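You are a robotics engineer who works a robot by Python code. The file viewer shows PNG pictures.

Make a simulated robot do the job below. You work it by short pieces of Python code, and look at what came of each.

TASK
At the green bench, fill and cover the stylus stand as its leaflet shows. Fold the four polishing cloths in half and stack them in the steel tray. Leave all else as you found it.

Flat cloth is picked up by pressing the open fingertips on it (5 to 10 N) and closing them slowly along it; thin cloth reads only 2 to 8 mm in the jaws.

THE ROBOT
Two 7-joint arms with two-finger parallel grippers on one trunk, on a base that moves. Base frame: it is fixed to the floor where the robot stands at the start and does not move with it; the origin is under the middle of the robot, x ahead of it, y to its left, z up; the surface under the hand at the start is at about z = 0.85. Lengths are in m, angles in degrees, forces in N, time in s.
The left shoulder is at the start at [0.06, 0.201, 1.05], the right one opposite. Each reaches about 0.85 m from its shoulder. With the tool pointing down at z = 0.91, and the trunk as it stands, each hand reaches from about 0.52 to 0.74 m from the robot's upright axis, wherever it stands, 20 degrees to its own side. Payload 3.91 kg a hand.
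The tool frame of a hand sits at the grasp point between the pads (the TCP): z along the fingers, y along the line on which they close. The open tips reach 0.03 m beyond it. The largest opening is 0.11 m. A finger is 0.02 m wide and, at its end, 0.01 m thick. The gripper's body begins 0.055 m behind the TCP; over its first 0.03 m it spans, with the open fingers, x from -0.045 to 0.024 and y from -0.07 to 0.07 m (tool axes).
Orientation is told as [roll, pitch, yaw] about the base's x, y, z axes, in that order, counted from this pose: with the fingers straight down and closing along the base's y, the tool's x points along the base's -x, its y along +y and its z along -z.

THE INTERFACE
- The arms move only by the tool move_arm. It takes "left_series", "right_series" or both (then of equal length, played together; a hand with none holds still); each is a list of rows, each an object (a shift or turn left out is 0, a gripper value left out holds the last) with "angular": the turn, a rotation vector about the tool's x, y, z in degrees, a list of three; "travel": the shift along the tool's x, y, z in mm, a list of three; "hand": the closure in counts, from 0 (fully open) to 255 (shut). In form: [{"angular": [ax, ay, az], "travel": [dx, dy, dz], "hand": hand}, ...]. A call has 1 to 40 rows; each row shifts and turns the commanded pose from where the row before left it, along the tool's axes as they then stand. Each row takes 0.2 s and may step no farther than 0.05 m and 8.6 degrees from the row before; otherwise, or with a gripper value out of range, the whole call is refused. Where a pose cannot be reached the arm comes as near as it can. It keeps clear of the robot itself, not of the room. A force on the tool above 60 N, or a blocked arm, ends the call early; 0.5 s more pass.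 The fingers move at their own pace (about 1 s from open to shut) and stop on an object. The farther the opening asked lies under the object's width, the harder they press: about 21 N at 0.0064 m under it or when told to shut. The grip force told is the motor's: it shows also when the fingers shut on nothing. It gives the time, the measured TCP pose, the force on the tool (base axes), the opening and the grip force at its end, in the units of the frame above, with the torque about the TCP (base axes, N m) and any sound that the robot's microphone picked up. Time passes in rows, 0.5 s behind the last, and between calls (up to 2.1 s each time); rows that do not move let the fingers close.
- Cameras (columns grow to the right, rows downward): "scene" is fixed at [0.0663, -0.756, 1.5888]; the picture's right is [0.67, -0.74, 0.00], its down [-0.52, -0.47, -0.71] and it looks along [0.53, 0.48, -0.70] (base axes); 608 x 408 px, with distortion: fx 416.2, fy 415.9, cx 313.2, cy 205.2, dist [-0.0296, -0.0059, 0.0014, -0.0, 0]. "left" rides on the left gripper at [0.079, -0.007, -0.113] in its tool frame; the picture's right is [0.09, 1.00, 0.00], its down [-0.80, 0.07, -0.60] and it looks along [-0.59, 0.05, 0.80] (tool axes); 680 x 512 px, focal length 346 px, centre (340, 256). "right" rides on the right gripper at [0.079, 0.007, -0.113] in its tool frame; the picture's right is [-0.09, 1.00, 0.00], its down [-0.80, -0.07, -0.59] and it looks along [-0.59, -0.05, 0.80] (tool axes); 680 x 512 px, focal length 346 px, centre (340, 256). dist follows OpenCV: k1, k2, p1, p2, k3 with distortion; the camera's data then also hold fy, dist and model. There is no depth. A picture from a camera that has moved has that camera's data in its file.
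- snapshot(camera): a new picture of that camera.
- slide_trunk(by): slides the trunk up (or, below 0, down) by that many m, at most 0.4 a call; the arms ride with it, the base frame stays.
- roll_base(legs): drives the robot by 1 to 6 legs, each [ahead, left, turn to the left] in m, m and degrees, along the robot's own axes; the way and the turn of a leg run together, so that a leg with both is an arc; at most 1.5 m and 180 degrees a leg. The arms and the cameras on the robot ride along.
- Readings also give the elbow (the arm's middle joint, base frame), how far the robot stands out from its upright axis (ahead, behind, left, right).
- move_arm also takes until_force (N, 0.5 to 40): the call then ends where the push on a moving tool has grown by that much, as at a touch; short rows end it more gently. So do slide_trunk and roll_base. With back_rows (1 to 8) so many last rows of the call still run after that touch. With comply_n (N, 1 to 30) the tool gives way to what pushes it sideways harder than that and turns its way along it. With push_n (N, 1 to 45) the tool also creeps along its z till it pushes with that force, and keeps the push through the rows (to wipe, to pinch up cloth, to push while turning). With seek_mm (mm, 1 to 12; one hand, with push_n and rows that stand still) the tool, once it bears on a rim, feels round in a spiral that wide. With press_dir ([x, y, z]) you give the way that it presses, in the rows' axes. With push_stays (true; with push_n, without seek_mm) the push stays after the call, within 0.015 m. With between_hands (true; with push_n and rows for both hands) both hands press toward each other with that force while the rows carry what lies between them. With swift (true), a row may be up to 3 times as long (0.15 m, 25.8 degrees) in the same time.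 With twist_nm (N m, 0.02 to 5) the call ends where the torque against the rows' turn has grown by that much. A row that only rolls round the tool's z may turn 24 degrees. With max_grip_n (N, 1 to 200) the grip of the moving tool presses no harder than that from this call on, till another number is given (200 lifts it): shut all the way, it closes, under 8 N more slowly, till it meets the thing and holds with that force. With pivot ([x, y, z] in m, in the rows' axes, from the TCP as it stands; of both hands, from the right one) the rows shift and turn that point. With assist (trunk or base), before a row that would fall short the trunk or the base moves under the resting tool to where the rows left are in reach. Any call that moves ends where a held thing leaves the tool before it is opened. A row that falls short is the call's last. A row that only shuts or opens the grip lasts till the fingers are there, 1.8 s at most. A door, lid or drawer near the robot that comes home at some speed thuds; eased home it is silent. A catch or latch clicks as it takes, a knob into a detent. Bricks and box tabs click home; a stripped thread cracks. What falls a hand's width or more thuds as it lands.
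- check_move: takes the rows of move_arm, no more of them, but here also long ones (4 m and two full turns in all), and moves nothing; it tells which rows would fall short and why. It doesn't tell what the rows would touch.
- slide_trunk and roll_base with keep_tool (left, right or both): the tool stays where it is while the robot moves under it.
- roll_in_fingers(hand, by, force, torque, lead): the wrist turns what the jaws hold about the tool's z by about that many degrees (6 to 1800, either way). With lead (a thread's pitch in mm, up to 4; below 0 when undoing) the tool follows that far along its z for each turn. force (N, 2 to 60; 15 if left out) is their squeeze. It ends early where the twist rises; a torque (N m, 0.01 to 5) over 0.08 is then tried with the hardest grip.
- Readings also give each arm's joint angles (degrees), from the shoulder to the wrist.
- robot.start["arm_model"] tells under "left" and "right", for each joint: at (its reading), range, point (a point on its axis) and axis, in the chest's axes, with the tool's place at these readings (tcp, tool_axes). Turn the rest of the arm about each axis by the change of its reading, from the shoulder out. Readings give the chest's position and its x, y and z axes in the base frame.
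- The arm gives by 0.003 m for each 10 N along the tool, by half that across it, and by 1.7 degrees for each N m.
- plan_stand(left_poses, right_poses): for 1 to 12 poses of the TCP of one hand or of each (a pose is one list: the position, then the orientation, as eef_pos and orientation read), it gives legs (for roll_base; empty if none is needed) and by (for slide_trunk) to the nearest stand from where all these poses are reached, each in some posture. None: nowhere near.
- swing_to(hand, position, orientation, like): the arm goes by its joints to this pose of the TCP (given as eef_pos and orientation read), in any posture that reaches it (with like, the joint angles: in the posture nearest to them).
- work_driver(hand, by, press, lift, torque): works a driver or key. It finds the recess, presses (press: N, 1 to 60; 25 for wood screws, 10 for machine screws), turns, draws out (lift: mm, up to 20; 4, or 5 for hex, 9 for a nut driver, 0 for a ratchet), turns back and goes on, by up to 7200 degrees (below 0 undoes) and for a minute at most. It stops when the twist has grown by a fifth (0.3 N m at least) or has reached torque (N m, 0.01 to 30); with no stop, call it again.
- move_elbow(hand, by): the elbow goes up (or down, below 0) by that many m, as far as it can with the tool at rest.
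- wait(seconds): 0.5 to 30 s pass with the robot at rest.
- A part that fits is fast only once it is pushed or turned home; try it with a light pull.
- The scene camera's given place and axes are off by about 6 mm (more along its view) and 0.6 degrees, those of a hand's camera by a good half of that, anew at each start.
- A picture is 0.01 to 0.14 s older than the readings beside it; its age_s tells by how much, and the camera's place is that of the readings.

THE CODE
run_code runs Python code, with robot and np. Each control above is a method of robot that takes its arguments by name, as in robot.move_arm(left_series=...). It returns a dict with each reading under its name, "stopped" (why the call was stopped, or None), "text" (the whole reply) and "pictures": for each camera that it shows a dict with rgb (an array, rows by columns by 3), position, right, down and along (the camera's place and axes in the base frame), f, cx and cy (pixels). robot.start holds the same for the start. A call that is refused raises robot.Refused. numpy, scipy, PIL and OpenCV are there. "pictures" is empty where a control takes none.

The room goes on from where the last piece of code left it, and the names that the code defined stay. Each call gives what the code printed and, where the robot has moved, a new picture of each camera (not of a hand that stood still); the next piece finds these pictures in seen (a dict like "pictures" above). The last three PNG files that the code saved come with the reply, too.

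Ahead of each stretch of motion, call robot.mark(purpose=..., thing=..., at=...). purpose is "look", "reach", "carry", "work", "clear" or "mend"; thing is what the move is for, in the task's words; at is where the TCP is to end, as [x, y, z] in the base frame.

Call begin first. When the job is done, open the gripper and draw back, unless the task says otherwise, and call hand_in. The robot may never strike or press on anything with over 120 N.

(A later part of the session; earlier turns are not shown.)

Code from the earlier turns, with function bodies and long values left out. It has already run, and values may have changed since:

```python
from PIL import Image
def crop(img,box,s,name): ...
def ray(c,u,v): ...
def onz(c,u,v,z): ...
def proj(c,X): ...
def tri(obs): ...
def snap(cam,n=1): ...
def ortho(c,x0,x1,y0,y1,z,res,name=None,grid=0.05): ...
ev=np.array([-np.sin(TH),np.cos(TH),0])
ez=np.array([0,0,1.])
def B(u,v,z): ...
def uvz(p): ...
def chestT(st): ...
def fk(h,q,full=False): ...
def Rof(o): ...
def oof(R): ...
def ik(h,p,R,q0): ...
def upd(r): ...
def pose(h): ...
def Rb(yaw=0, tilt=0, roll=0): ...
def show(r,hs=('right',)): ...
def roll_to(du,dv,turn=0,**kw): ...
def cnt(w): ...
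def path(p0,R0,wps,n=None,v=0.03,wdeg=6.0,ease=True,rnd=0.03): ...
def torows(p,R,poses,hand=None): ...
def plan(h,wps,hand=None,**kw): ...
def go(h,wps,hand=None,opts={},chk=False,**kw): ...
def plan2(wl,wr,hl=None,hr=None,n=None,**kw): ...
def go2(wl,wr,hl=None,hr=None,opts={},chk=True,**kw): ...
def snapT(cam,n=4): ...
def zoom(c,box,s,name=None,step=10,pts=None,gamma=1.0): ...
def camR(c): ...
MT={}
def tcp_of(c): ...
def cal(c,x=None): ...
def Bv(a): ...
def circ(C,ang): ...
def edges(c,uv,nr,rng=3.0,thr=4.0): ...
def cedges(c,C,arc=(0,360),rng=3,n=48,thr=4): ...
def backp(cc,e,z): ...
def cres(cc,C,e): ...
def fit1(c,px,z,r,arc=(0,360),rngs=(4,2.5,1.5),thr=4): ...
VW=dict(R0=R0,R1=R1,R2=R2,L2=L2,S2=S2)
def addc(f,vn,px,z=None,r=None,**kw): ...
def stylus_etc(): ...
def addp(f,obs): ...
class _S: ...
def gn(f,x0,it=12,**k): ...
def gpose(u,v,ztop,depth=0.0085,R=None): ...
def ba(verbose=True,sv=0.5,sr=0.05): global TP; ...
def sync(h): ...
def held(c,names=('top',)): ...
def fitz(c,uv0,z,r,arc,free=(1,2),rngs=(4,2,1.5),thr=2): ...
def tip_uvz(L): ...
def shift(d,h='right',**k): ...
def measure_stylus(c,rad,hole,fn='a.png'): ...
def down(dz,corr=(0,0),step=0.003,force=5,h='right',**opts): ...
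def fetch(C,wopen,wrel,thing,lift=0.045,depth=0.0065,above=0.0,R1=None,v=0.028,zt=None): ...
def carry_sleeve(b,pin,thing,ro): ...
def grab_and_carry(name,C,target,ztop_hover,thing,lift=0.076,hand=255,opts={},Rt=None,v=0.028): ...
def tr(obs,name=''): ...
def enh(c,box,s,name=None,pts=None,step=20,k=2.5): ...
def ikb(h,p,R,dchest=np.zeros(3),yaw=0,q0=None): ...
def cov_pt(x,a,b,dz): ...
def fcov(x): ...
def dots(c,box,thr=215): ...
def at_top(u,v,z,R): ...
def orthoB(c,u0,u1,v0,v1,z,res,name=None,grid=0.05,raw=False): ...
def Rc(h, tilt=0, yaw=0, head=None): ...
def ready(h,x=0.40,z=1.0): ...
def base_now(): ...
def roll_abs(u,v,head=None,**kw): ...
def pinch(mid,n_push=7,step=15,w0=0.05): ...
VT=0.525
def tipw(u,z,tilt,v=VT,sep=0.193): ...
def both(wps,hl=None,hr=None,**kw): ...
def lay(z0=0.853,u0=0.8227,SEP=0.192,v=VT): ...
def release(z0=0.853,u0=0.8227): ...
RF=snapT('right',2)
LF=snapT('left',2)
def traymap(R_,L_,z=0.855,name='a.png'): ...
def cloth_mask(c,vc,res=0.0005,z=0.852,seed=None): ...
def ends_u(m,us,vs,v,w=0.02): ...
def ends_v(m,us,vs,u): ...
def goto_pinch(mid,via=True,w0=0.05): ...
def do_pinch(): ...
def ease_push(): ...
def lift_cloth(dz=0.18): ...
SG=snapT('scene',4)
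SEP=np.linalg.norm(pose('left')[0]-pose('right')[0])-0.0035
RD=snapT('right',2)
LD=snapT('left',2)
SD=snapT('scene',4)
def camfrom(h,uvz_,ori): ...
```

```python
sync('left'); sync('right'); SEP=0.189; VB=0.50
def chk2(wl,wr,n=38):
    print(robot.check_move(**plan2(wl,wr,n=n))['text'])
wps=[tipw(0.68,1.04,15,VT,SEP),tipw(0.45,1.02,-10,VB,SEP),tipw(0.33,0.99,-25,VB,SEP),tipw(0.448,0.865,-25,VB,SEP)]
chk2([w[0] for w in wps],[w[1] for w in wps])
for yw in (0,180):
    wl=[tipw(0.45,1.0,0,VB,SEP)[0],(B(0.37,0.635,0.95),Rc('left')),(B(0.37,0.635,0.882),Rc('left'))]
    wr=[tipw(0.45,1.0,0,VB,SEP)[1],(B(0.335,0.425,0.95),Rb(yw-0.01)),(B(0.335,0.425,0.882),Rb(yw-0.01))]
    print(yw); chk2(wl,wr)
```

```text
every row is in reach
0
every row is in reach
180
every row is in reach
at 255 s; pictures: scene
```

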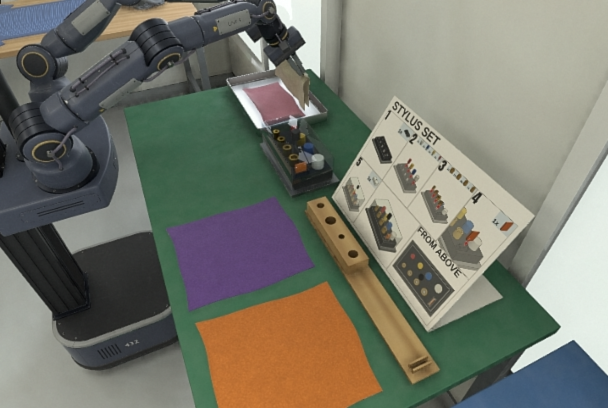

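```python
robot.mark(purpose='mend',thing='cream cloth',at=list(B(0.46,VB,0.892)))
r=both([tipw(0.76,1.03,22,VT,SEP),tipw(0.62,1.04,10,VT,SEP),tipw(0.45,1.02,-10,VB,SEP),tipw(0.333,0.99,-25,VB,SEP)],v=0.024,rnd=0.05)
sync('left'); sync('right')
pts=[(0.004,0.122),(0.028,0.104),(0.058,0.080),(0.086,0.054),(0.106,0.030),(0.119,0.013)]
r=both([tipw(0.333+a,0.851+b,-25,VB,SEP) for a,b in pts],v=0.012,rnd=0.012)
```

```text
t 262.1 stopped: None
left uvz [0.345  0.5956 1.0164] ori [-24.8, -0.1, -113.0] F [ 0.5 -0.8 -0.1] T [-0.01 -0.03 -0.09] w 0.0023 g 16.2 q [-20.1, 23.0, 9.0, 110.0, -7.5, 78.7, -53.0]
right uvz [0.3451 0.4071 1.0178] ori [25.1, 0.2, 66.8] F [ 0.3  0.5 -1.1] T [-0.02  0.08  0.  ] w 0.0025 g 13.6 q [3.0, 22.7, 32.5, 111.7, -14.9, 81.5, -47.5]
  | left joints allow a turn about the tool's z of: [170.0, -300.0]
  | right joints allow a turn about the tool's z of: [240.0, -170.0]
  | stops so far: 2
t 267.5 stopped: None
left uvz [0.4644 0.5935 0.8916] ori [-24.9, -0.1, -113.0] F [ 0.4 -0.8 -0.1] T [ 0.01 -0.03 -0.1 ] w 0.0023 g 16.3 q [-14.0, 49.1, 3.1, 90.9, -13.5, 70.7, -61.4]
right uvz [0.464  0.406  0.8914] ori [24.9, -0.2, 66.9] F [ 0.2  0.4 -1. ] T [-0.03  0.06  0.01] w 0.0025 g 14.0 q [4.6, 49.1, 24.3, 93.3, -28.9, 74.6, -51.9]
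  | left joints allow a turn about the tool's z of: [150.0, -290.0]
  | right joints allow a turn about the tool's z of: [300.0, -150.0]
  | stops so far: 2
at 268 s; pictures: scene, right, left
```

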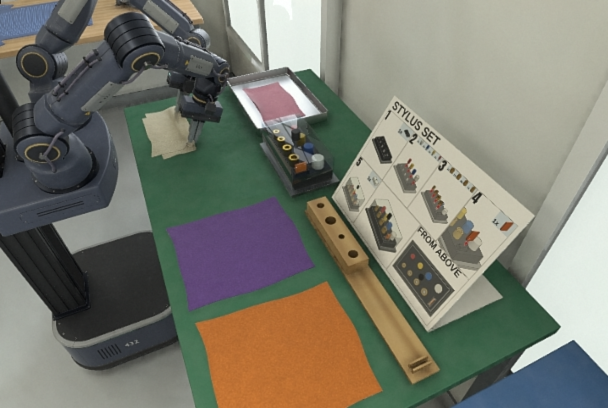

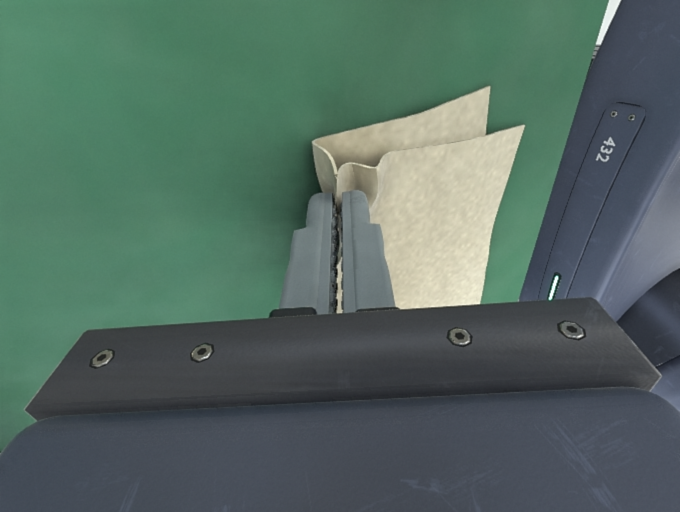

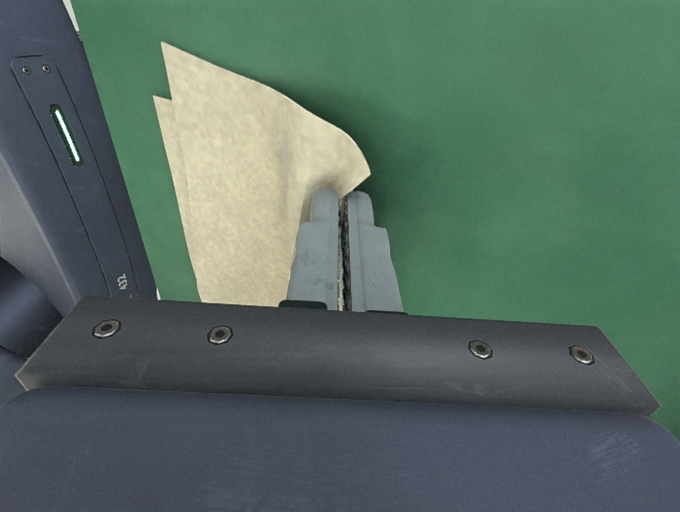

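```python
RH=snapT('right',2); LH=snapT('left',2)
print('R top',backp(cal(RH),[(525,124.5)],0.853),'bottom',backp(cal(RH),[(490.5,86)],0.852)); print('L top',backp(cal(LH),[(160.5,41)],0.853),'bottom',backp(cal(LH),[(152.5,95.5)],0.852))
rows=[dict(hand=cnt(0.018))]
r=upd(robot.move_arm(left_series=rows,right_series=rows)); sync('left'); sync('right')
a=tipw(0.452+0.02,0.864+0.036,-25,VB,SEP)
wl=[a[0],(B(0.45,0.61,0.975),Rc('left',-12)),(B(0.38,0.63,0.975),Rc('left'))]
wr=[a[1],(B(0.45,0.41,0.975),Rc('right',-12,-15)),(B(0.345,0.42,0.975),Rb(0))]
r=go2(wl,wr,lambda i,n:cnt(0.018) if i<6 else cnt(0.045),lambda i,n:cnt(0.018) if i<6 else cnt(0.045),v=0.018,wdeg=6,rnd=0.02)
RH=snapT('right',2); LH=snapT('left',2)
Image.fromarray(np.hstack([orthoB(LH,0.28,0.53,0.33,0.68,0.853,0.00045,grid=0.025),orthoB(RH,0.28,0.53,0.33,0.68,0.853,0.00045,grid=0.025)])).save('a.png')
```

```text
R top [[0.32969878 0.39460416 0.853     ]] bottom [[0.35922603 0.37002599 0.852     ]]
L top [[0.34692024 0.64635347 0.853     ]] bottom [[0.3323079  0.61975202 0.852     ]]
t 278.3 stopped: None
left uvz [0.3803 0.6313 0.9753] ori [-0.2, -0.1, -113.0] F [ 0.5 -0.5  0.3] T [ 0.01  0.01 -0.09] w 0.0454 g 0.0 q [-21.9, 15.5, 3.4, 122.9, -23.8, 53.0, -48.8]
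right uvz [0.3449 0.4214 0.9746] ori [0.1, 0.0, -23.2] F [ 0.3 -0.2 -0.6] T [ 0.02  0.04 -0.01] w 0.0445 g 0.1 q [-19.5, 14.0, 13.8, 127.9, -25.4, 52.7, 51.9]
  | left joints allow a turn about the tool's z of: [130.0, -310.0]
  | right joints allow a turn about the tool's z of: [130.0, -270.0]
  | stops so far: 2
at 278 s; pictures: scene, right, left, a.png
```

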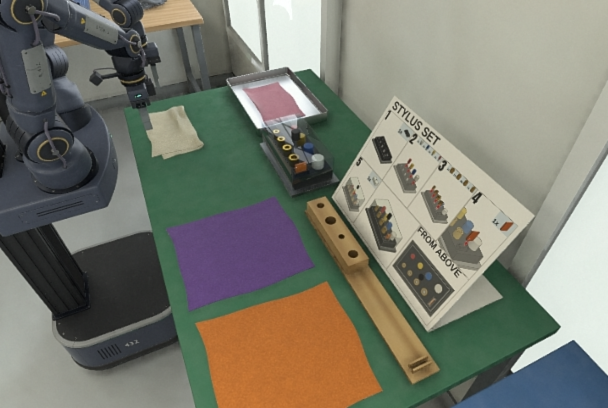

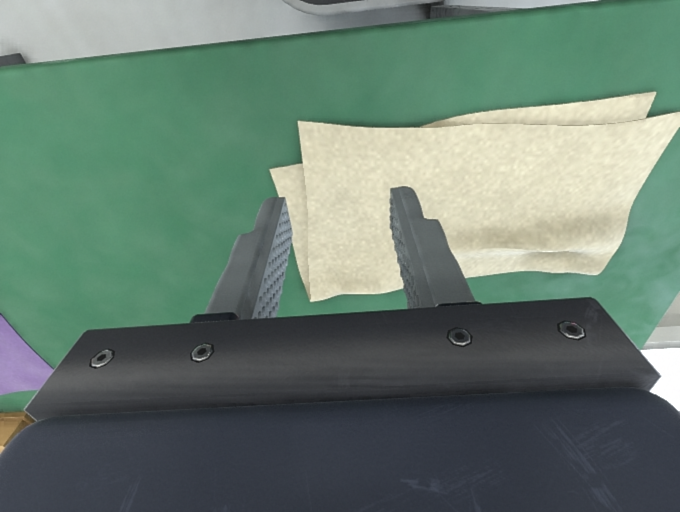

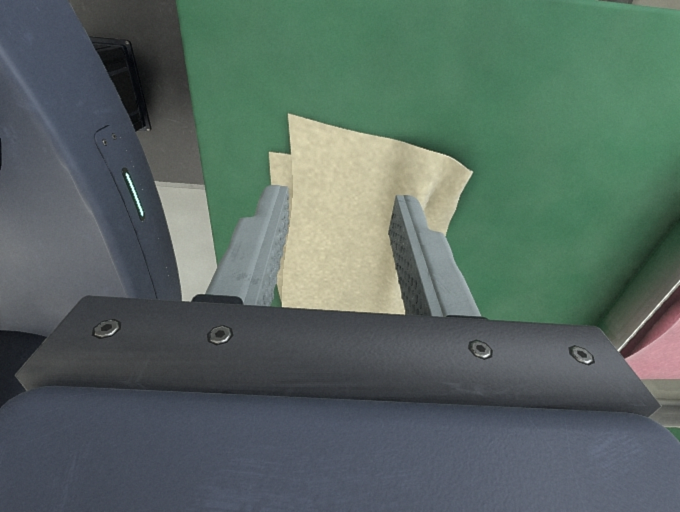

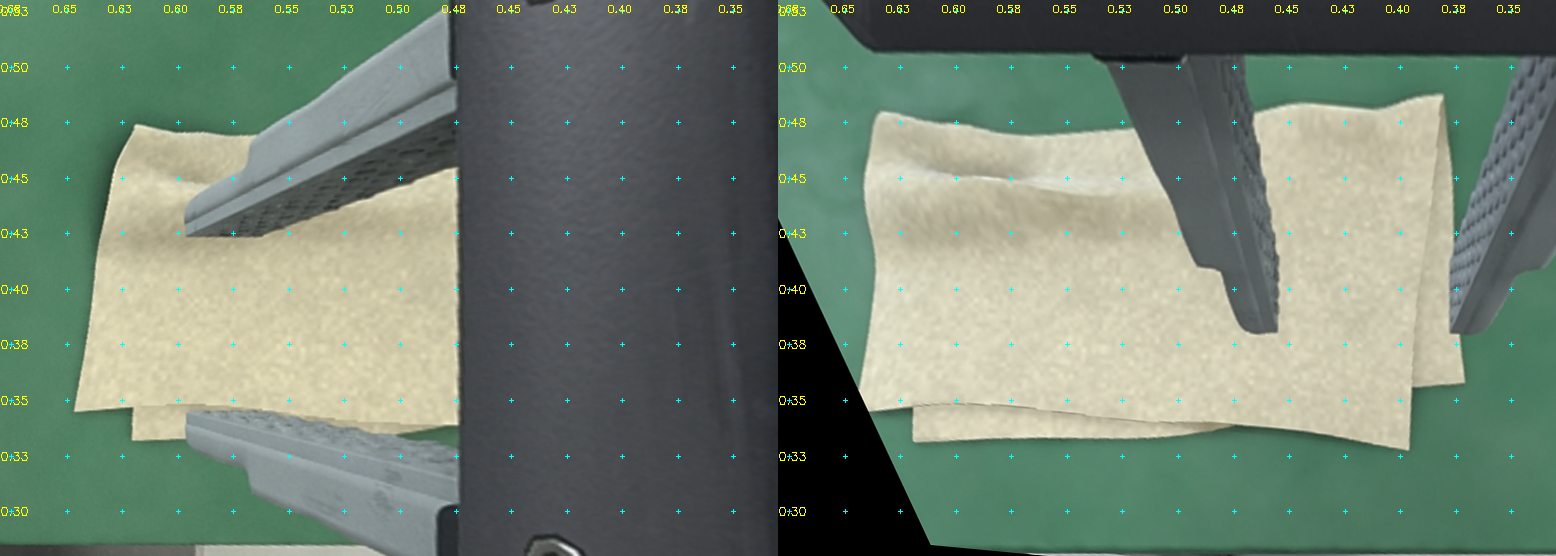

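```python
sync('left'); sync('right')
robot.mark(purpose='mend',thing='cream cloth',at=list(B(0.355,0.53,0.882)))
r=go2([(B(0.375,0.6345,0.886),Rc('left',0,-4))],[(B(0.3365,0.4225,0.886),Rb(0))],cnt(0.036),cnt(0.033),v=0.02)
sync('left'); sync('right')
wl=np.linspace(0.036,0.011,5)[1:]; wr=np.linspace(0.033,0.011,5)[1:]
L=[dict(travel=[0,0,0])]*4+[dict(travel=[0,0,0],hand=cnt(w)) for w in wl]
R_=[dict(travel=[0,0,0])]*4+[dict(travel=[0,2.2,0],hand=cnt(w)) for w in wr]
r=upd(robot.move_arm(left_series=L,right_series=R_,push_n=6)); show(r,('left','right'))
```

```text
t 280.2 stopped: None
left uvz [0.3743 0.6344 0.8864] ori [0.2, -0.4, -117.1] F [ 0.6 -0.7  0.2] T [ 0.01  0.05 -0.1 ] w 0.0353 g 0.1 q [-20.0, 28.0, -1.2, 129.5, -34.0, 33.6, -45.3]
right uvz [0.3359 0.4218 0.8863] ori [0.0, 0.1, -22.7] F [ 0.   0.  -0.6] T [ 0.01  0.01 -0.01] w 0.0336 g 0.0 q [-21.8, 28.0, 6.2, 134.7, -39.4, 33.6, 63.8]
  | left joints allow a turn about the tool's z of: [150.0, -310.0]
  | right joints allow a turn about the tool's z of: [210.0, -260.0]
  | stops so far: 2
t 282.4 stopped: None
left uvz [0.3748 0.6333 0.8818] ori [0.0, 0.0, -117.1] F [ 1.2 -0.2  5.9] T [-0.04  0.02 -0.09] w 0.0105 g 0.0 q [-20.4, 29.2, -1.7, 129.3, -34.7, 33.1, -44.5]
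right uvz [0.3362 0.4297 0.8819] ori [-0.3, 0.1, -22.8] F [-1.6 -3.5  8.4] T [-0.04 -0.01 -0.03] w 0.0095 g 0.1 q [-23.6, 30.0, 5.6, 133.9, -40.1, 33.1, 66.0]
  | left joints allow a turn about the tool's z of: [150.0, -310.0]
  | right joints allow a turn about the tool's z of: [210.0, -270.0]
  | stops so far: 2
at 282 s; pictures: scene, right, left
```

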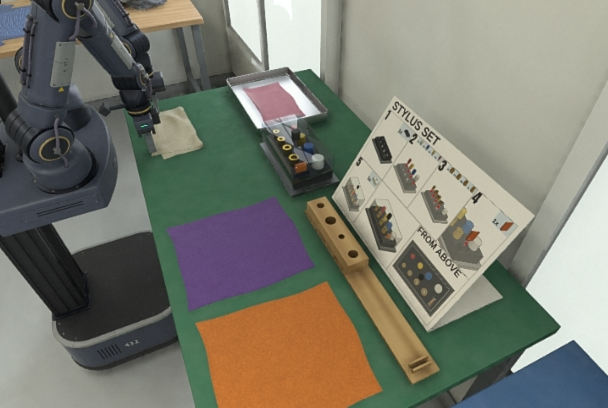

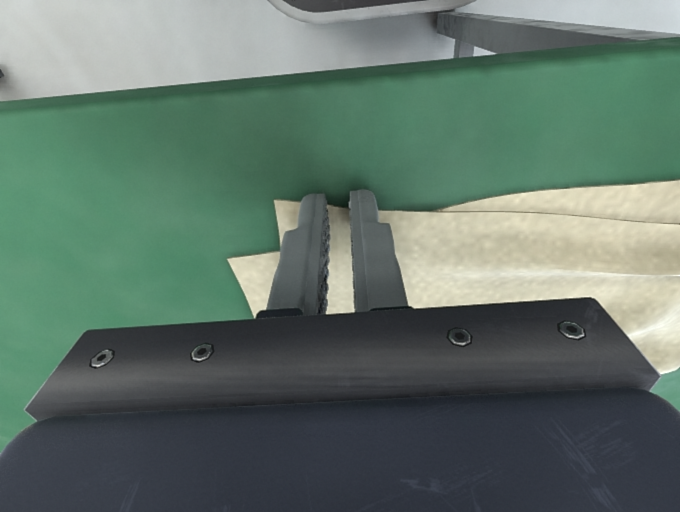

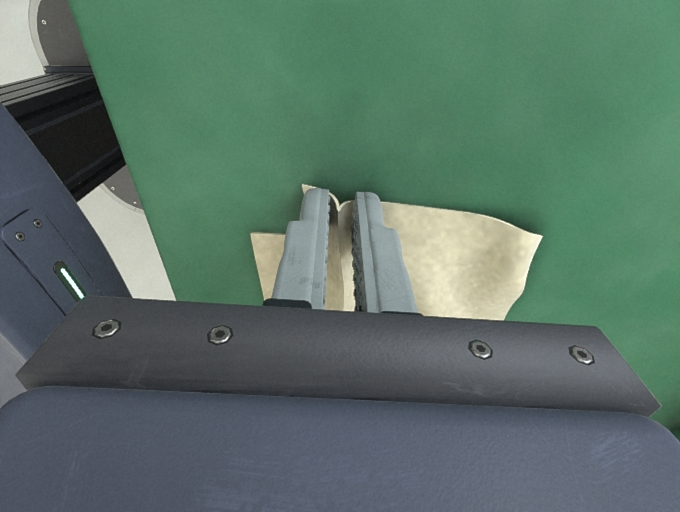

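```python
RI=snapT('right',3); LI=snapT('left',3)
Image.fromarray(np.hstack([zoom(RI,(260,170,420,320),5,step=20),zoom(LI,(260,170,420,320),5,step=20)])).save('a.png')
print(backp(cal(RI),[(274,199.5),(227,258),(339,207),(440,210)],0.853).round(4))
```

```text
[[0.3275 0.4015 0.853 ]
 [0.3576 0.3716 0.853 ]
 [0.3337 0.4299 0.853 ]
 [0.3392 0.4753 0.853 ]]
at 282 s; pictures: a.png
```

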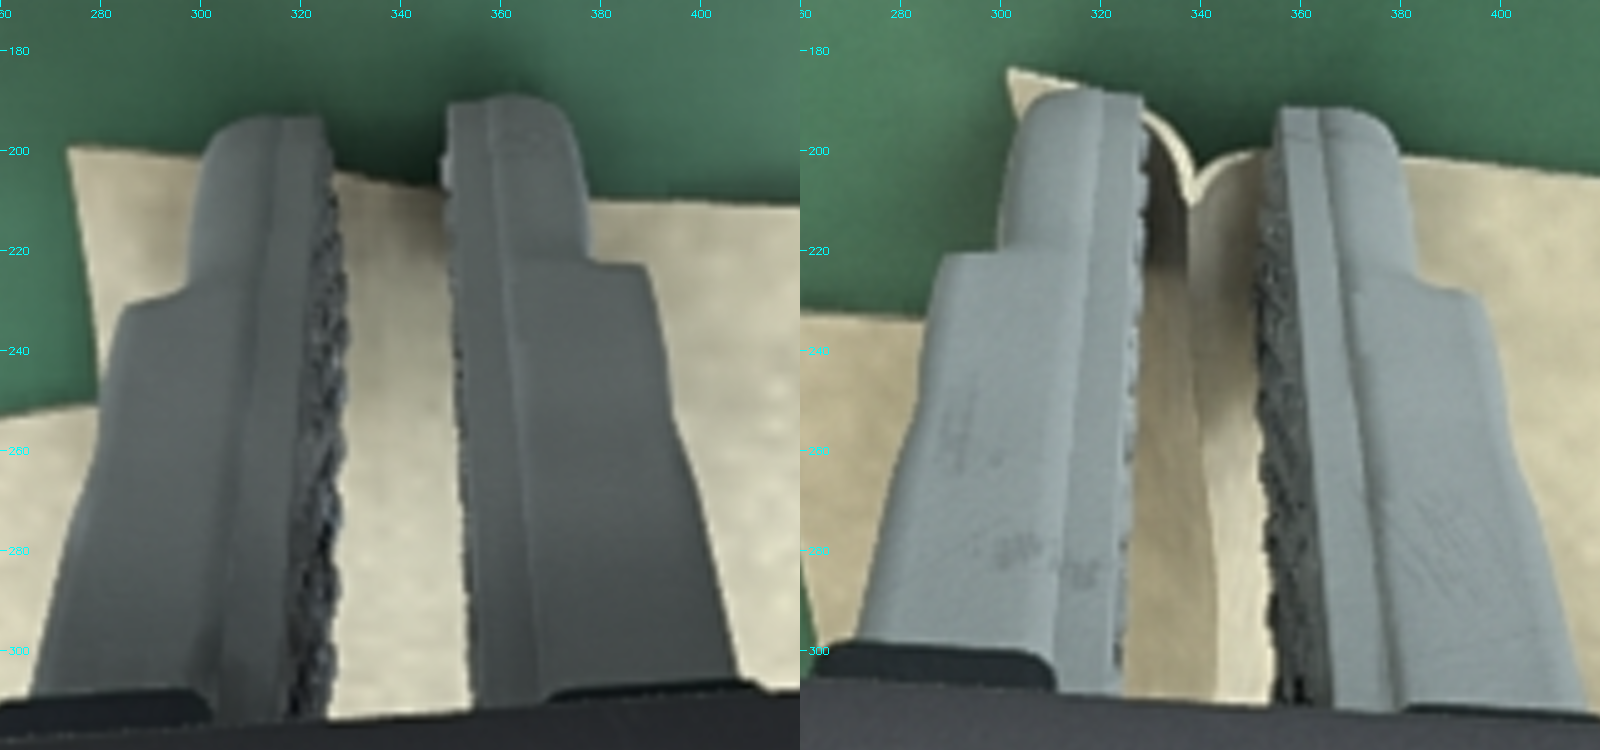

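```python
L=[dict(travel=[0,0,-1.2]),dict(travel=[0,0,-0.8]),dict(travel=[0,0,0]),dict(hand=255),dict(travel=[0,0,0]),dict(travel=[0,0,0])]
p,R=sync('right'); pc0=p-0.0027*ez+0.0006*ev   # commanded pose under the push
Rn=Rb(5,0,0.5); tgt=B(0.3325,0.4245,0.886)
R_=torows(pc0,R,[(p+0.003*ez,R),(p+0.007*ez,R),(p+0.007*ez,R),(tgt+0.003*ez,Rn),(tgt,Rn),(tgt,Rn)],hand=lambda i,n:None if i<2 else cnt(0.036))
print('finger heights (y-,y+)',(Rn@np.array([0,-0.02,0]))[2]*1000,(Rn@np.array([0,0.02,0]))[2]*1000, uvz(Rn[:,1]))
```

```text
finger heights (y-,y+) -0.1745307099674787 0.1745307099674787 [-0.08715242  0.99615677  0.00872654]
at 282 s; pictures: none, as the robot has not moved
```

```python
Rn=Rb(0,0,0.6); tgt=B(0.3335,0.4245,0.886)
R_=torows(pc0,R,[(p+0.003*ez,R),(p+0.007*ez,R),(p+0.007*ez,R),(tgt+0.003*ez,Rn),(tgt,Rn),(tgt,Rn)],hand=lambda i,n:None if i<2 else cnt(0.036))
r=upd(robot.move_arm(left_series=L,right_series=R_)); show(r,('left','right'))
RI=snapT('right',2); zoom(RI,(240,170,440,320),5,'a.png',step=20); print(backp(cal(RI),[(339,207)],0.853))
```

```text
t 284.1 stopped: None
left uvz [0.3742 0.6337 0.8824] ori [0.3, -0.1, -117.1] F [ 0.3 -0.7  1.4] T [ 0.    0.02 -0.09] w 0.0027 g 5.2 q [-20.7, 28.8, -1.8, 129.7, -34.9, 32.8, -44.2]
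right uvz [0.3334 0.4245 0.8867] ori [0.7, -0.2, -22.8] F [ 0.2 -0.  -0.9] T [-0.01  0.02  0.  ] w 0.0359 g 0.2 q [-22.3, 27.7, 6.1, 135.3, -39.4, 32.6, 64.4]
  | left joints allow a turn about the tool's z of: [150.0, -310.0]
  | right joints allow a turn about the tool's z of: [210.0, -270.0]
  | stops so far: 2
[[0.33366043 0.42516311 0.853     ]]
at 284 s; pictures: scene, right, left, a.png
```

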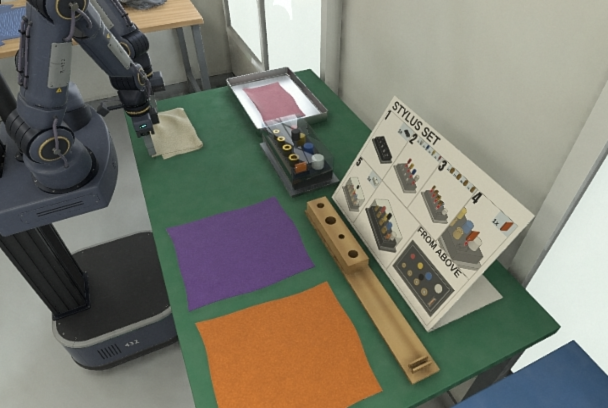

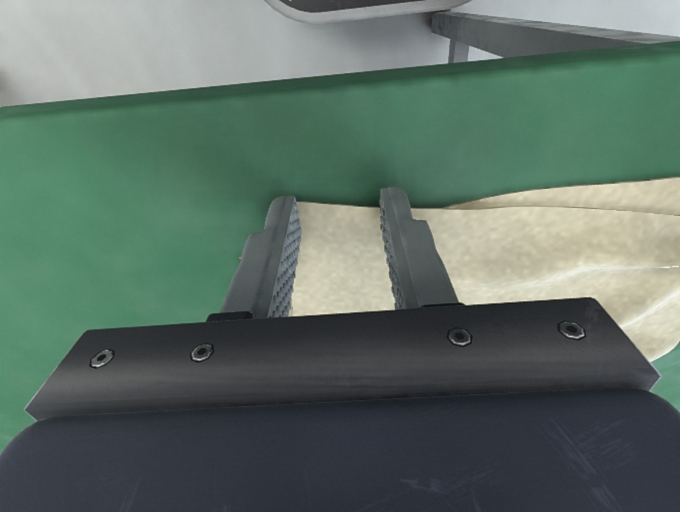

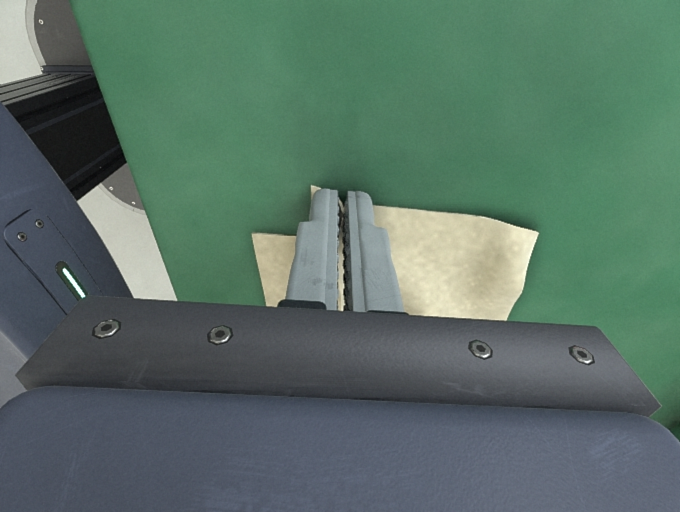

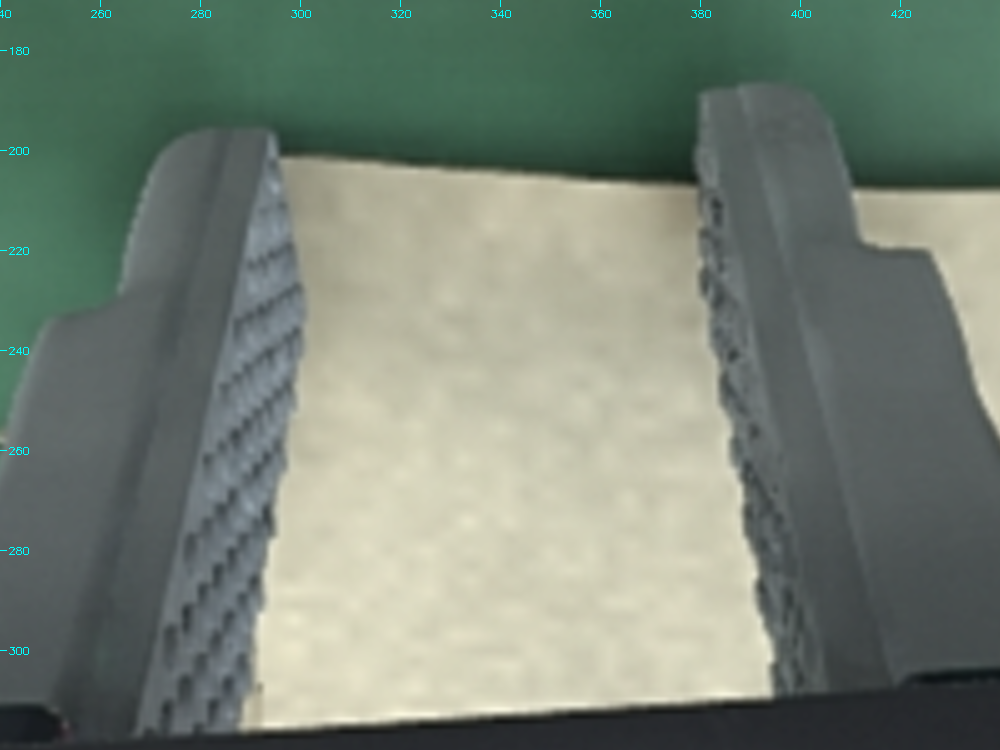

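```python
wr=np.linspace(0.036,0.011,6)[1:]
R_=[dict(travel=[-0.7,3,0])]+[dict(travel=[0,0,0])]*5+[dict(travel=[0,0.8,0],hand=cnt(w)) for w in wr]
r=upd(robot.move_arm(right_series=R_,push_n=7)); show(r,('right',))
RI=snapT('right',2); zoom(RI,(240,170,440,320),5,'a.png',step=20)
```

```text
t 287.7 stopped: None
right uvz [0.3341 0.4319 0.8816] ori [0.7, -0.4, -23.1] F [-0.  -1.2  6.7] T [-0.04 -0.02  0.  ] w 0.0095 g 2.8 q [-24.0, 29.6, 5.3, 134.7, -40.3, 31.5, 66.7]
  | right joints allow a turn about the tool's z of: [210.0, -270.0]
  | stops so far: 2
at 288 s; pictures: scene, right, a.png
```

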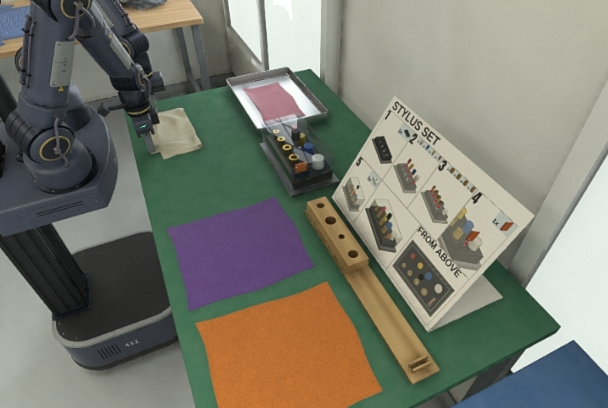

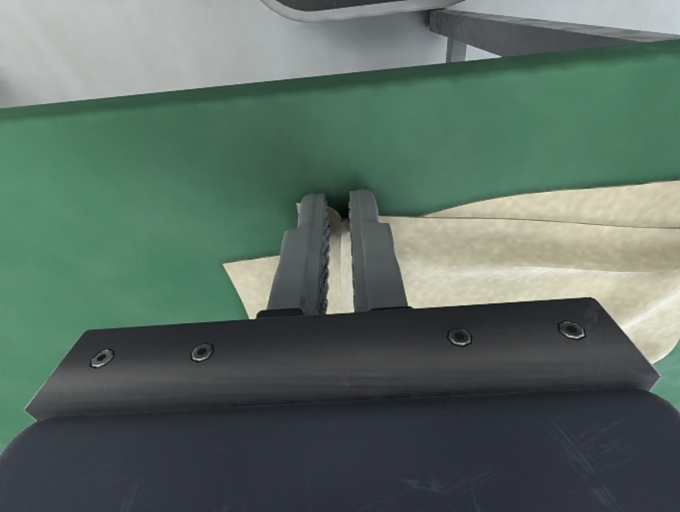

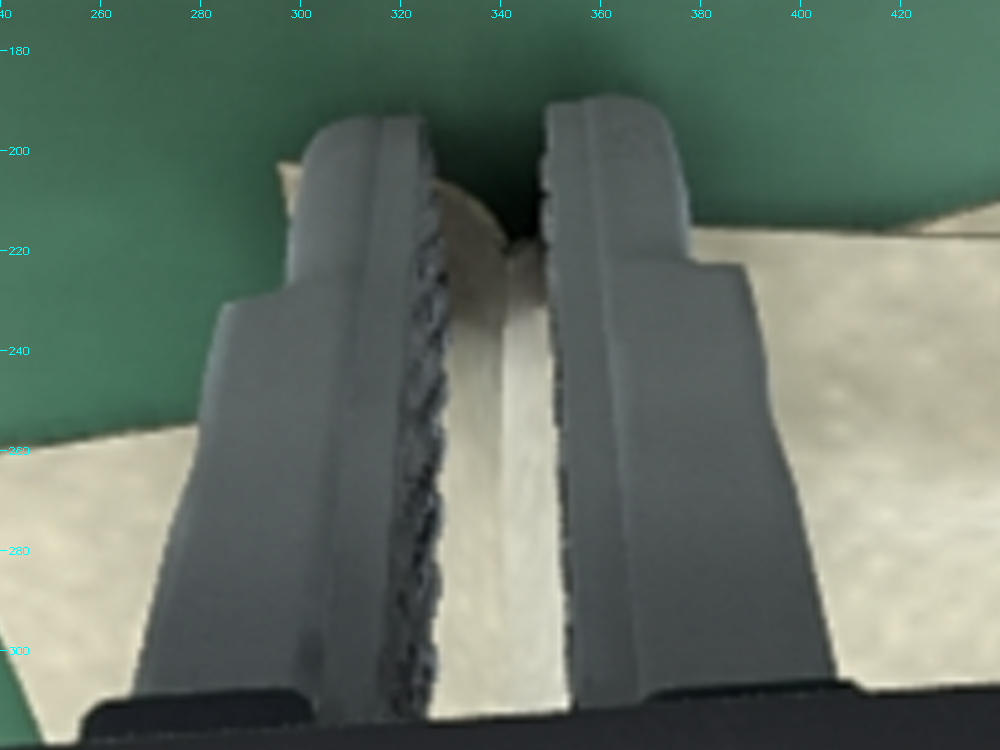

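```python
R_=[dict(travel=[0,0,-1.4]),dict(travel=[0,0,-1.2]),dict(travel=[-3,0,0]),dict(travel=[0,0,0]),dict(hand=255),dict(travel=[0,0,0])]
r=upd(robot.move_arm(right_series=R_)); show(r,('right',))
pl,Rl=sync('left'); pr,Rr=sync('right')
r=go2([(pl+B(0.012,-0.002,0.04),Rl)],[(pr+B(0.018,0,0.04),Rr)],255,255,v=0.012)
SJ=snapT('scene',4); zoom(SJ,(125,80,225,170),10,'a.png')
```

```text
t 294.1 stopped: None
right uvz [0.3371 0.4332 0.882 ] ori [0.9, -0.1, -22.9] F [0.8 2.4 0.6] T [ 0.09 -0.01  0.03] w 0.0027 g 5.0 q [-23.3, 29.8, 5.8, 134.1, -39.6, 31.9, 65.5]
  | right joints allow a turn about the tool's z of: [210.0, -270.0]
  | stops so far: 2
t 295.7 stopped: None
left uvz [0.3865 0.6315 0.9223] ori [0.3, -0.2, -117.1] F [ 0.5 -2.1  0.3] T [-0.04  0.05 -0.09] w 0.0027 g 5.5 q [-19.6, 23.3, 1.8, 125.8, -29.6, 42.0, -49.2]
right uvz [0.3548 0.4325 0.9221] ori [0.8, 0.0, -22.9] F [ 0.2  1.5 -0.8] T [0.04 0.02 0.  ] w 0.0027 g 4.8 q [-20.2, 23.8, 10.1, 129.4, -32.0, 41.7, 57.0]
  | left joints allow a turn about the tool's z of: [160.0, -310.0]
  | right joints allow a turn about the tool's z of: [210.0, -260.0]
  | stops so far: 2
at 296 s; pictures: scene, right, left, a.png
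```

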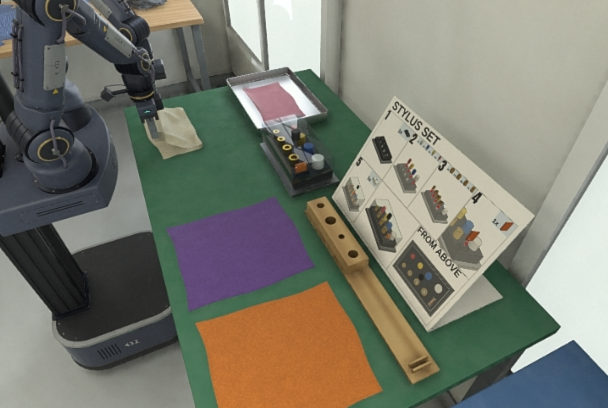

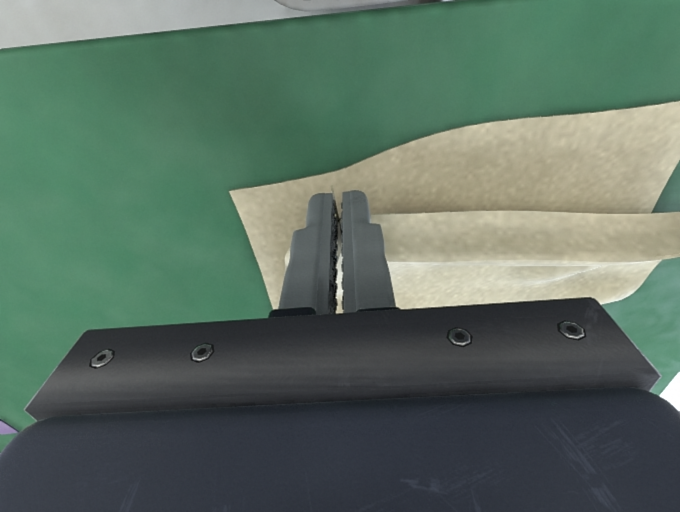

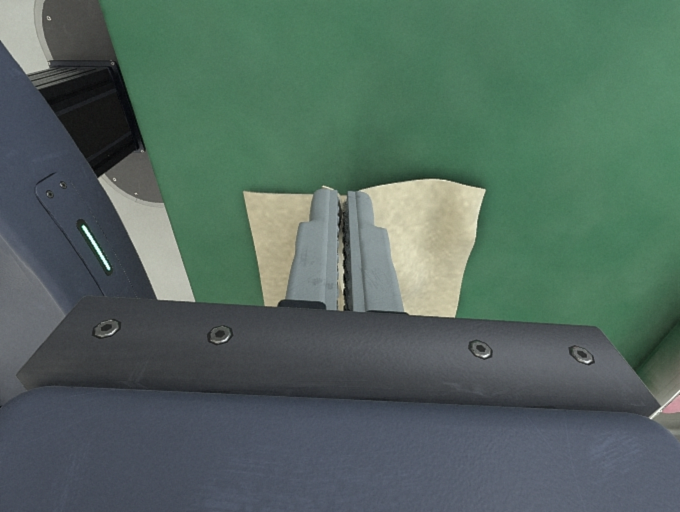

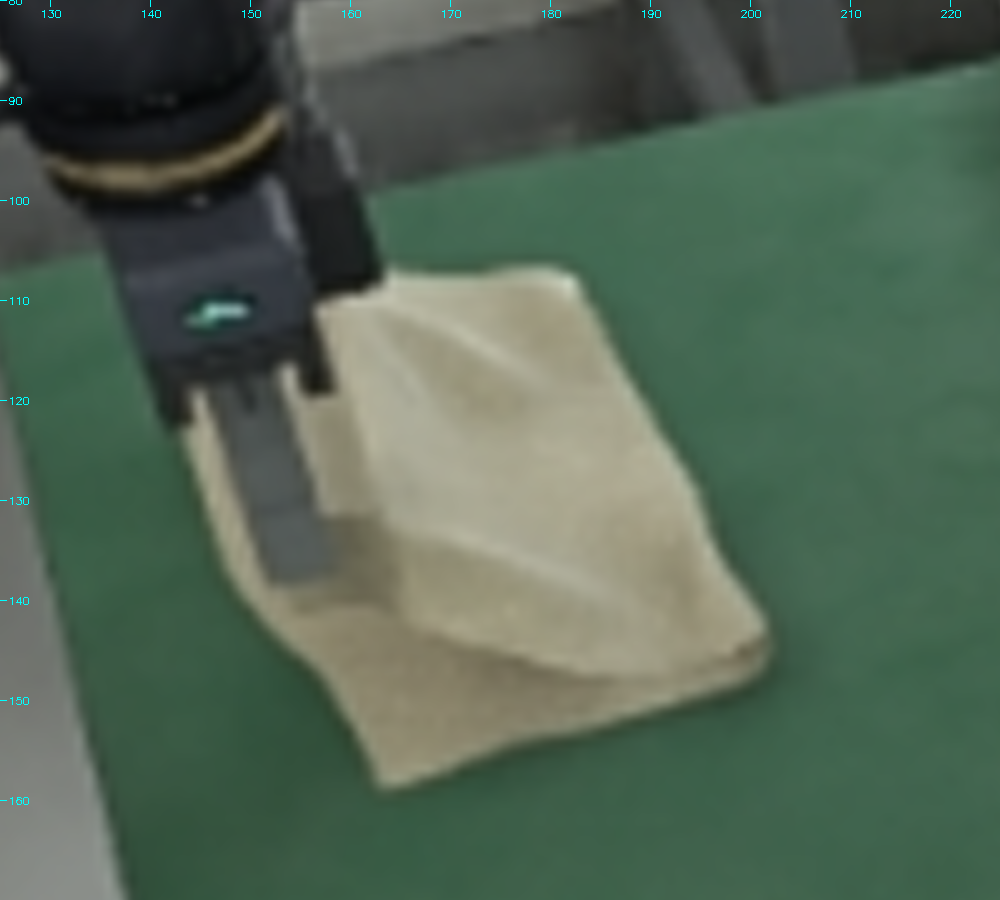

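```python
def tl(u,v,z,t=0):
    R=Rc('left',t); return (B(u,v,z)-0.03*R[:,2],R)
def trr(u,v,z,t=0):
    R=Rb(0,t); return (B(u,v,z)-0.03*R[:,2],R)
sync('left'); sync('right')
wl=[tl(0.40,0.626,0.97),tl(0.375,0.622,1.04),tl(0.33,0.62,1.094)]
wr=[trr(0.38,0.43,0.99),trr(0.365,0.427,1.075),trr(0.33,0.426,1.134)]
r=go2(wl,wr,255,255,v=0.016,rnd=0.03)
SJ=snapT('scene',4); zoom(SJ,(100,20,230,170),7,'a.png')
```

```text
t 300.4 stopped: None
left uvz [0.3303 0.6207 1.1242] ori [0.0, -0.3, -112.8] F [ 0.8 -1.5  0.4] T [-0.06  0.04 -0.1 ] w 0.0027 g 5.5 q [-28.1, -0.9, 11.8, 111.4, -15.0, 82.7, -46.7]
right uvz [0.329  0.4266 1.163 ] ori [-0.1, 0.0, -22.9] F [-0.2  1.2 -1.3] T [0.01 0.02 0.01] w 0.0027 g 4.6 q [-25.4, 0.6, 19.4, 104.1, -14.3, 89.9, 47.1]
  | left joints allow a turn about the tool's z of: [120.0, -210.0]
  | right joints allow a turn about the tool's z of: [120.0, -220.0]
  | stops so far: 2
at 301 s; pictures: scene, right, left, a.png
```

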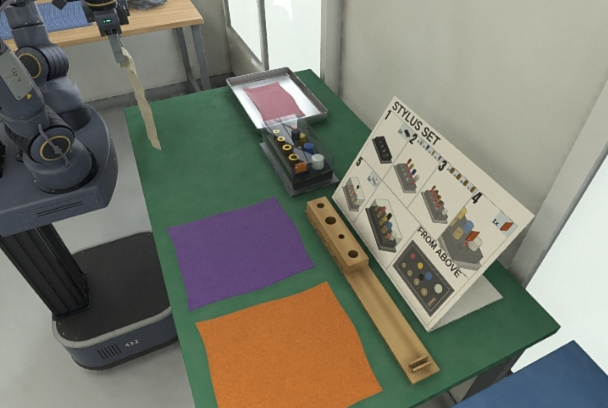

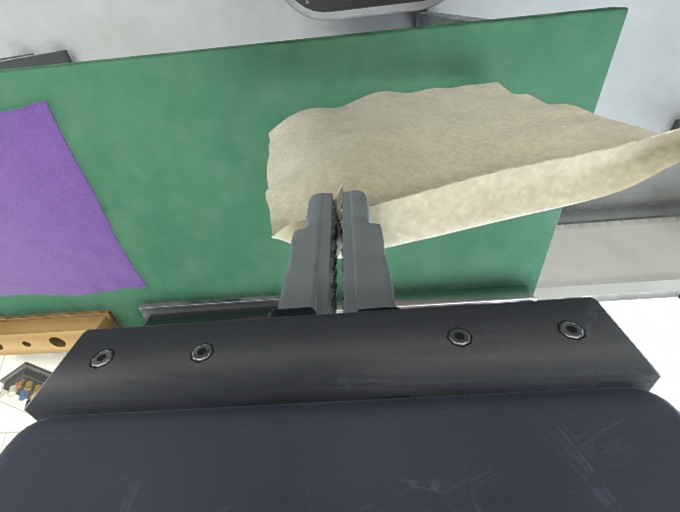

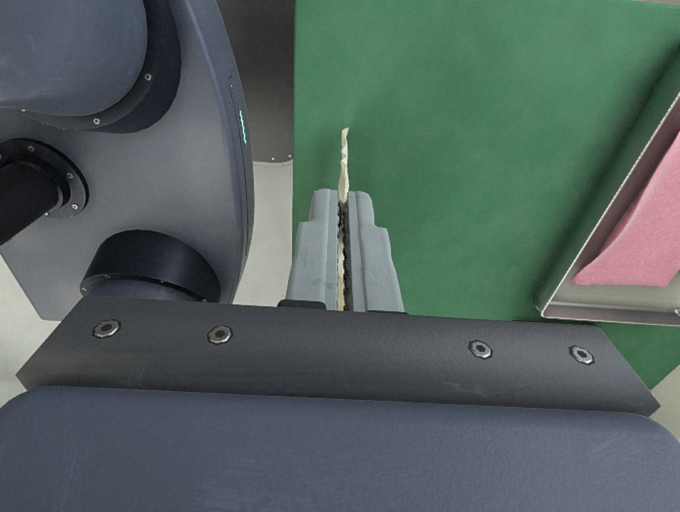

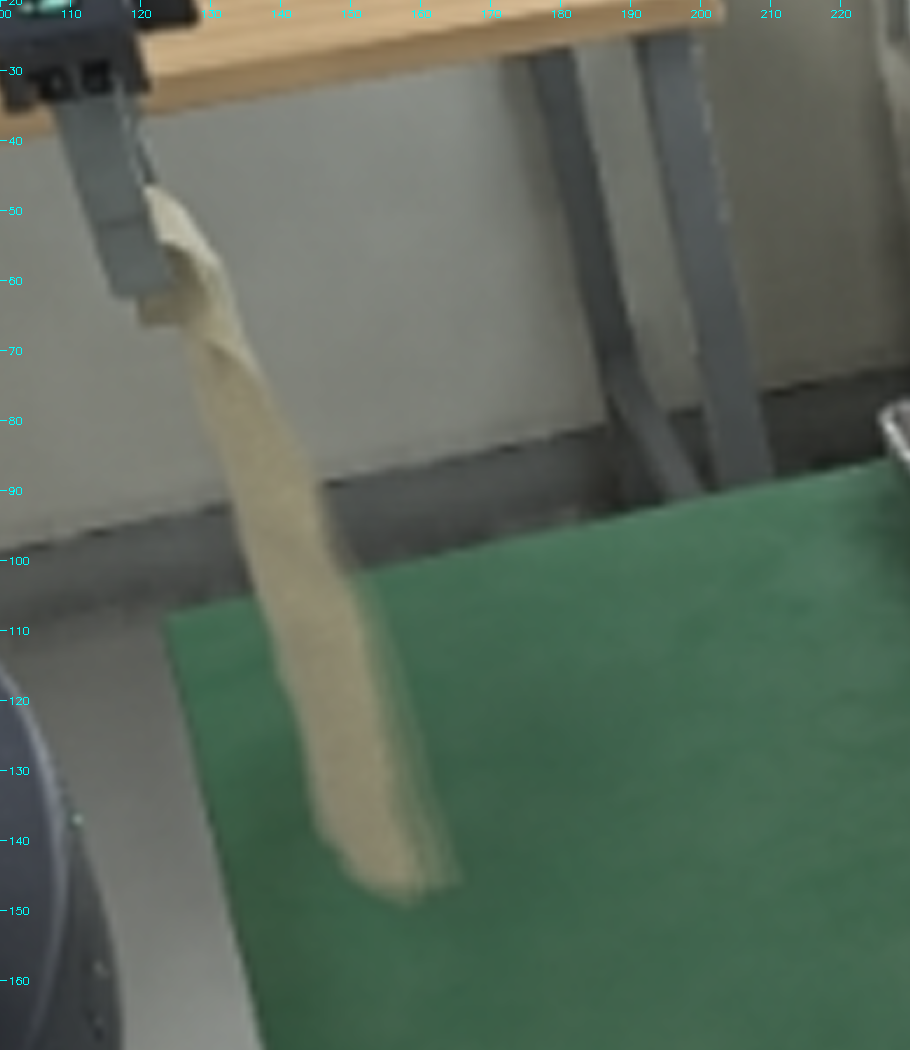

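```python
r=upd(robot.wait(seconds=1.0))
VW['RJ']=RJ=snapT('right',1); VW['SJ']=SJ=snapT('scene',1)
zoom(SJ,(120,100,200,170),10,'a.png'); zoom(RJ,(240,60,560,260),4,'b.png',step=20)
```

```text
at 303 s; pictures: scene, a.png, b.png
```

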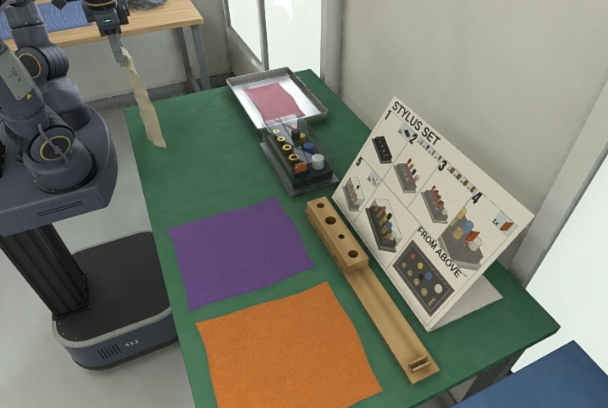

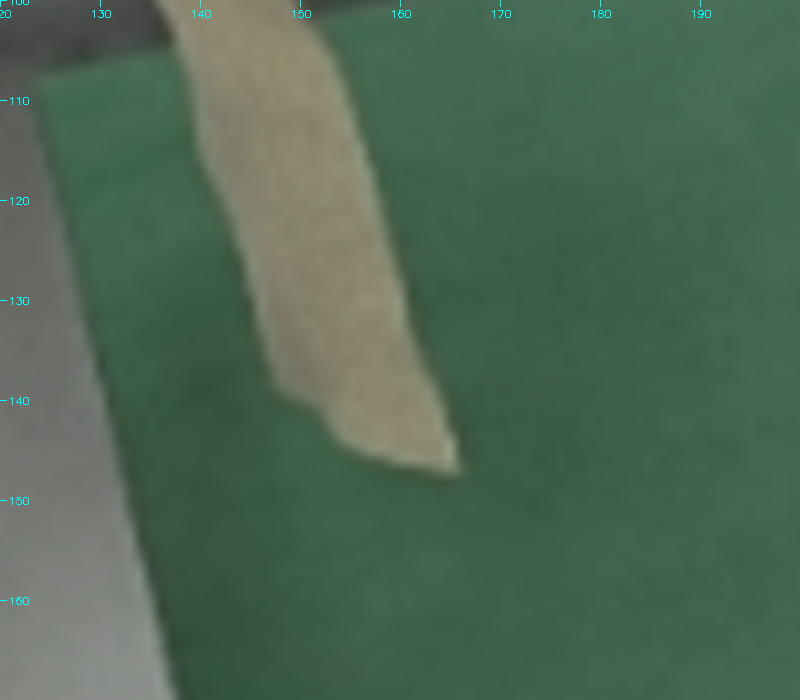

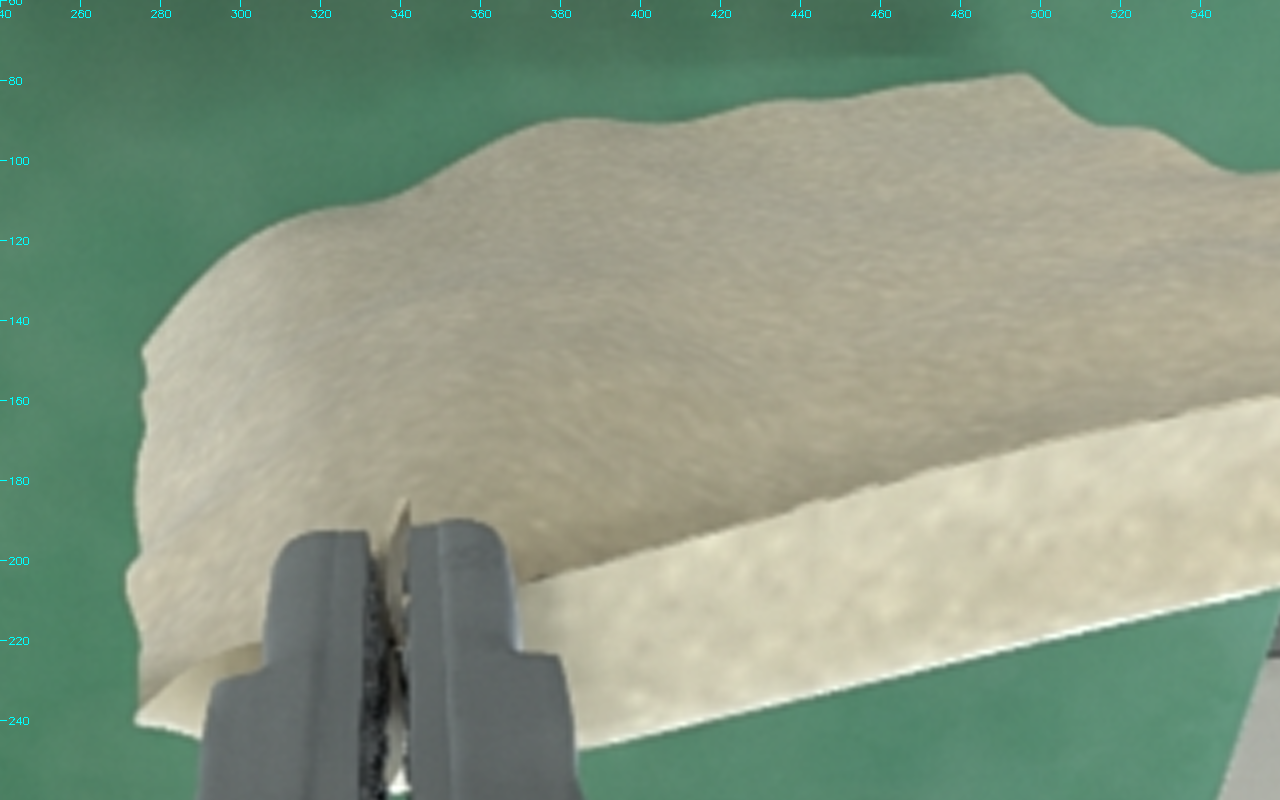

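```python
tr(dict(RJ=(275.5,147),SJ=(165.7,147.5)),'bottom right')
for px in ((497,78),(385,89),(320,112)):
    o,d=ray(cal(RJ),*px); o=uvz(o); d=uvz(d); print(px,[(o+d*(z-o[2])/d[2]).round(3) for z in (0.86,0.88)])
print([ (lambda o,d:(uvz(o)+uvz(d)*(v-uvz(o)[1])/uvz(d)[1]).round(3))(*ray(cal(SJ),*px)) for px,v in (((154,144),0.44),((147.5,138),0.48),((140,115),0.64))])
```

```text
bottom right [373.14 352.83 900.45] 0.4
(497, 78) [array([0.334, 0.597, 0.86 ]), array([0.33 , 0.589, 0.88 ])]
(385, 89) [array([0.334, 0.476, 0.86 ]), array([0.33 , 0.474, 0.88 ])]
(320, 112) [array([0.352, 0.402, 0.86 ]), array([0.347, 0.404, 0.88 ])]
[array([0.345, 0.44 , 0.864]), array([0.332, 0.48 , 0.864]), array([0.329, 0.64 , 0.854])]
at 303 s; pictures: none, as the robot has not moved
```

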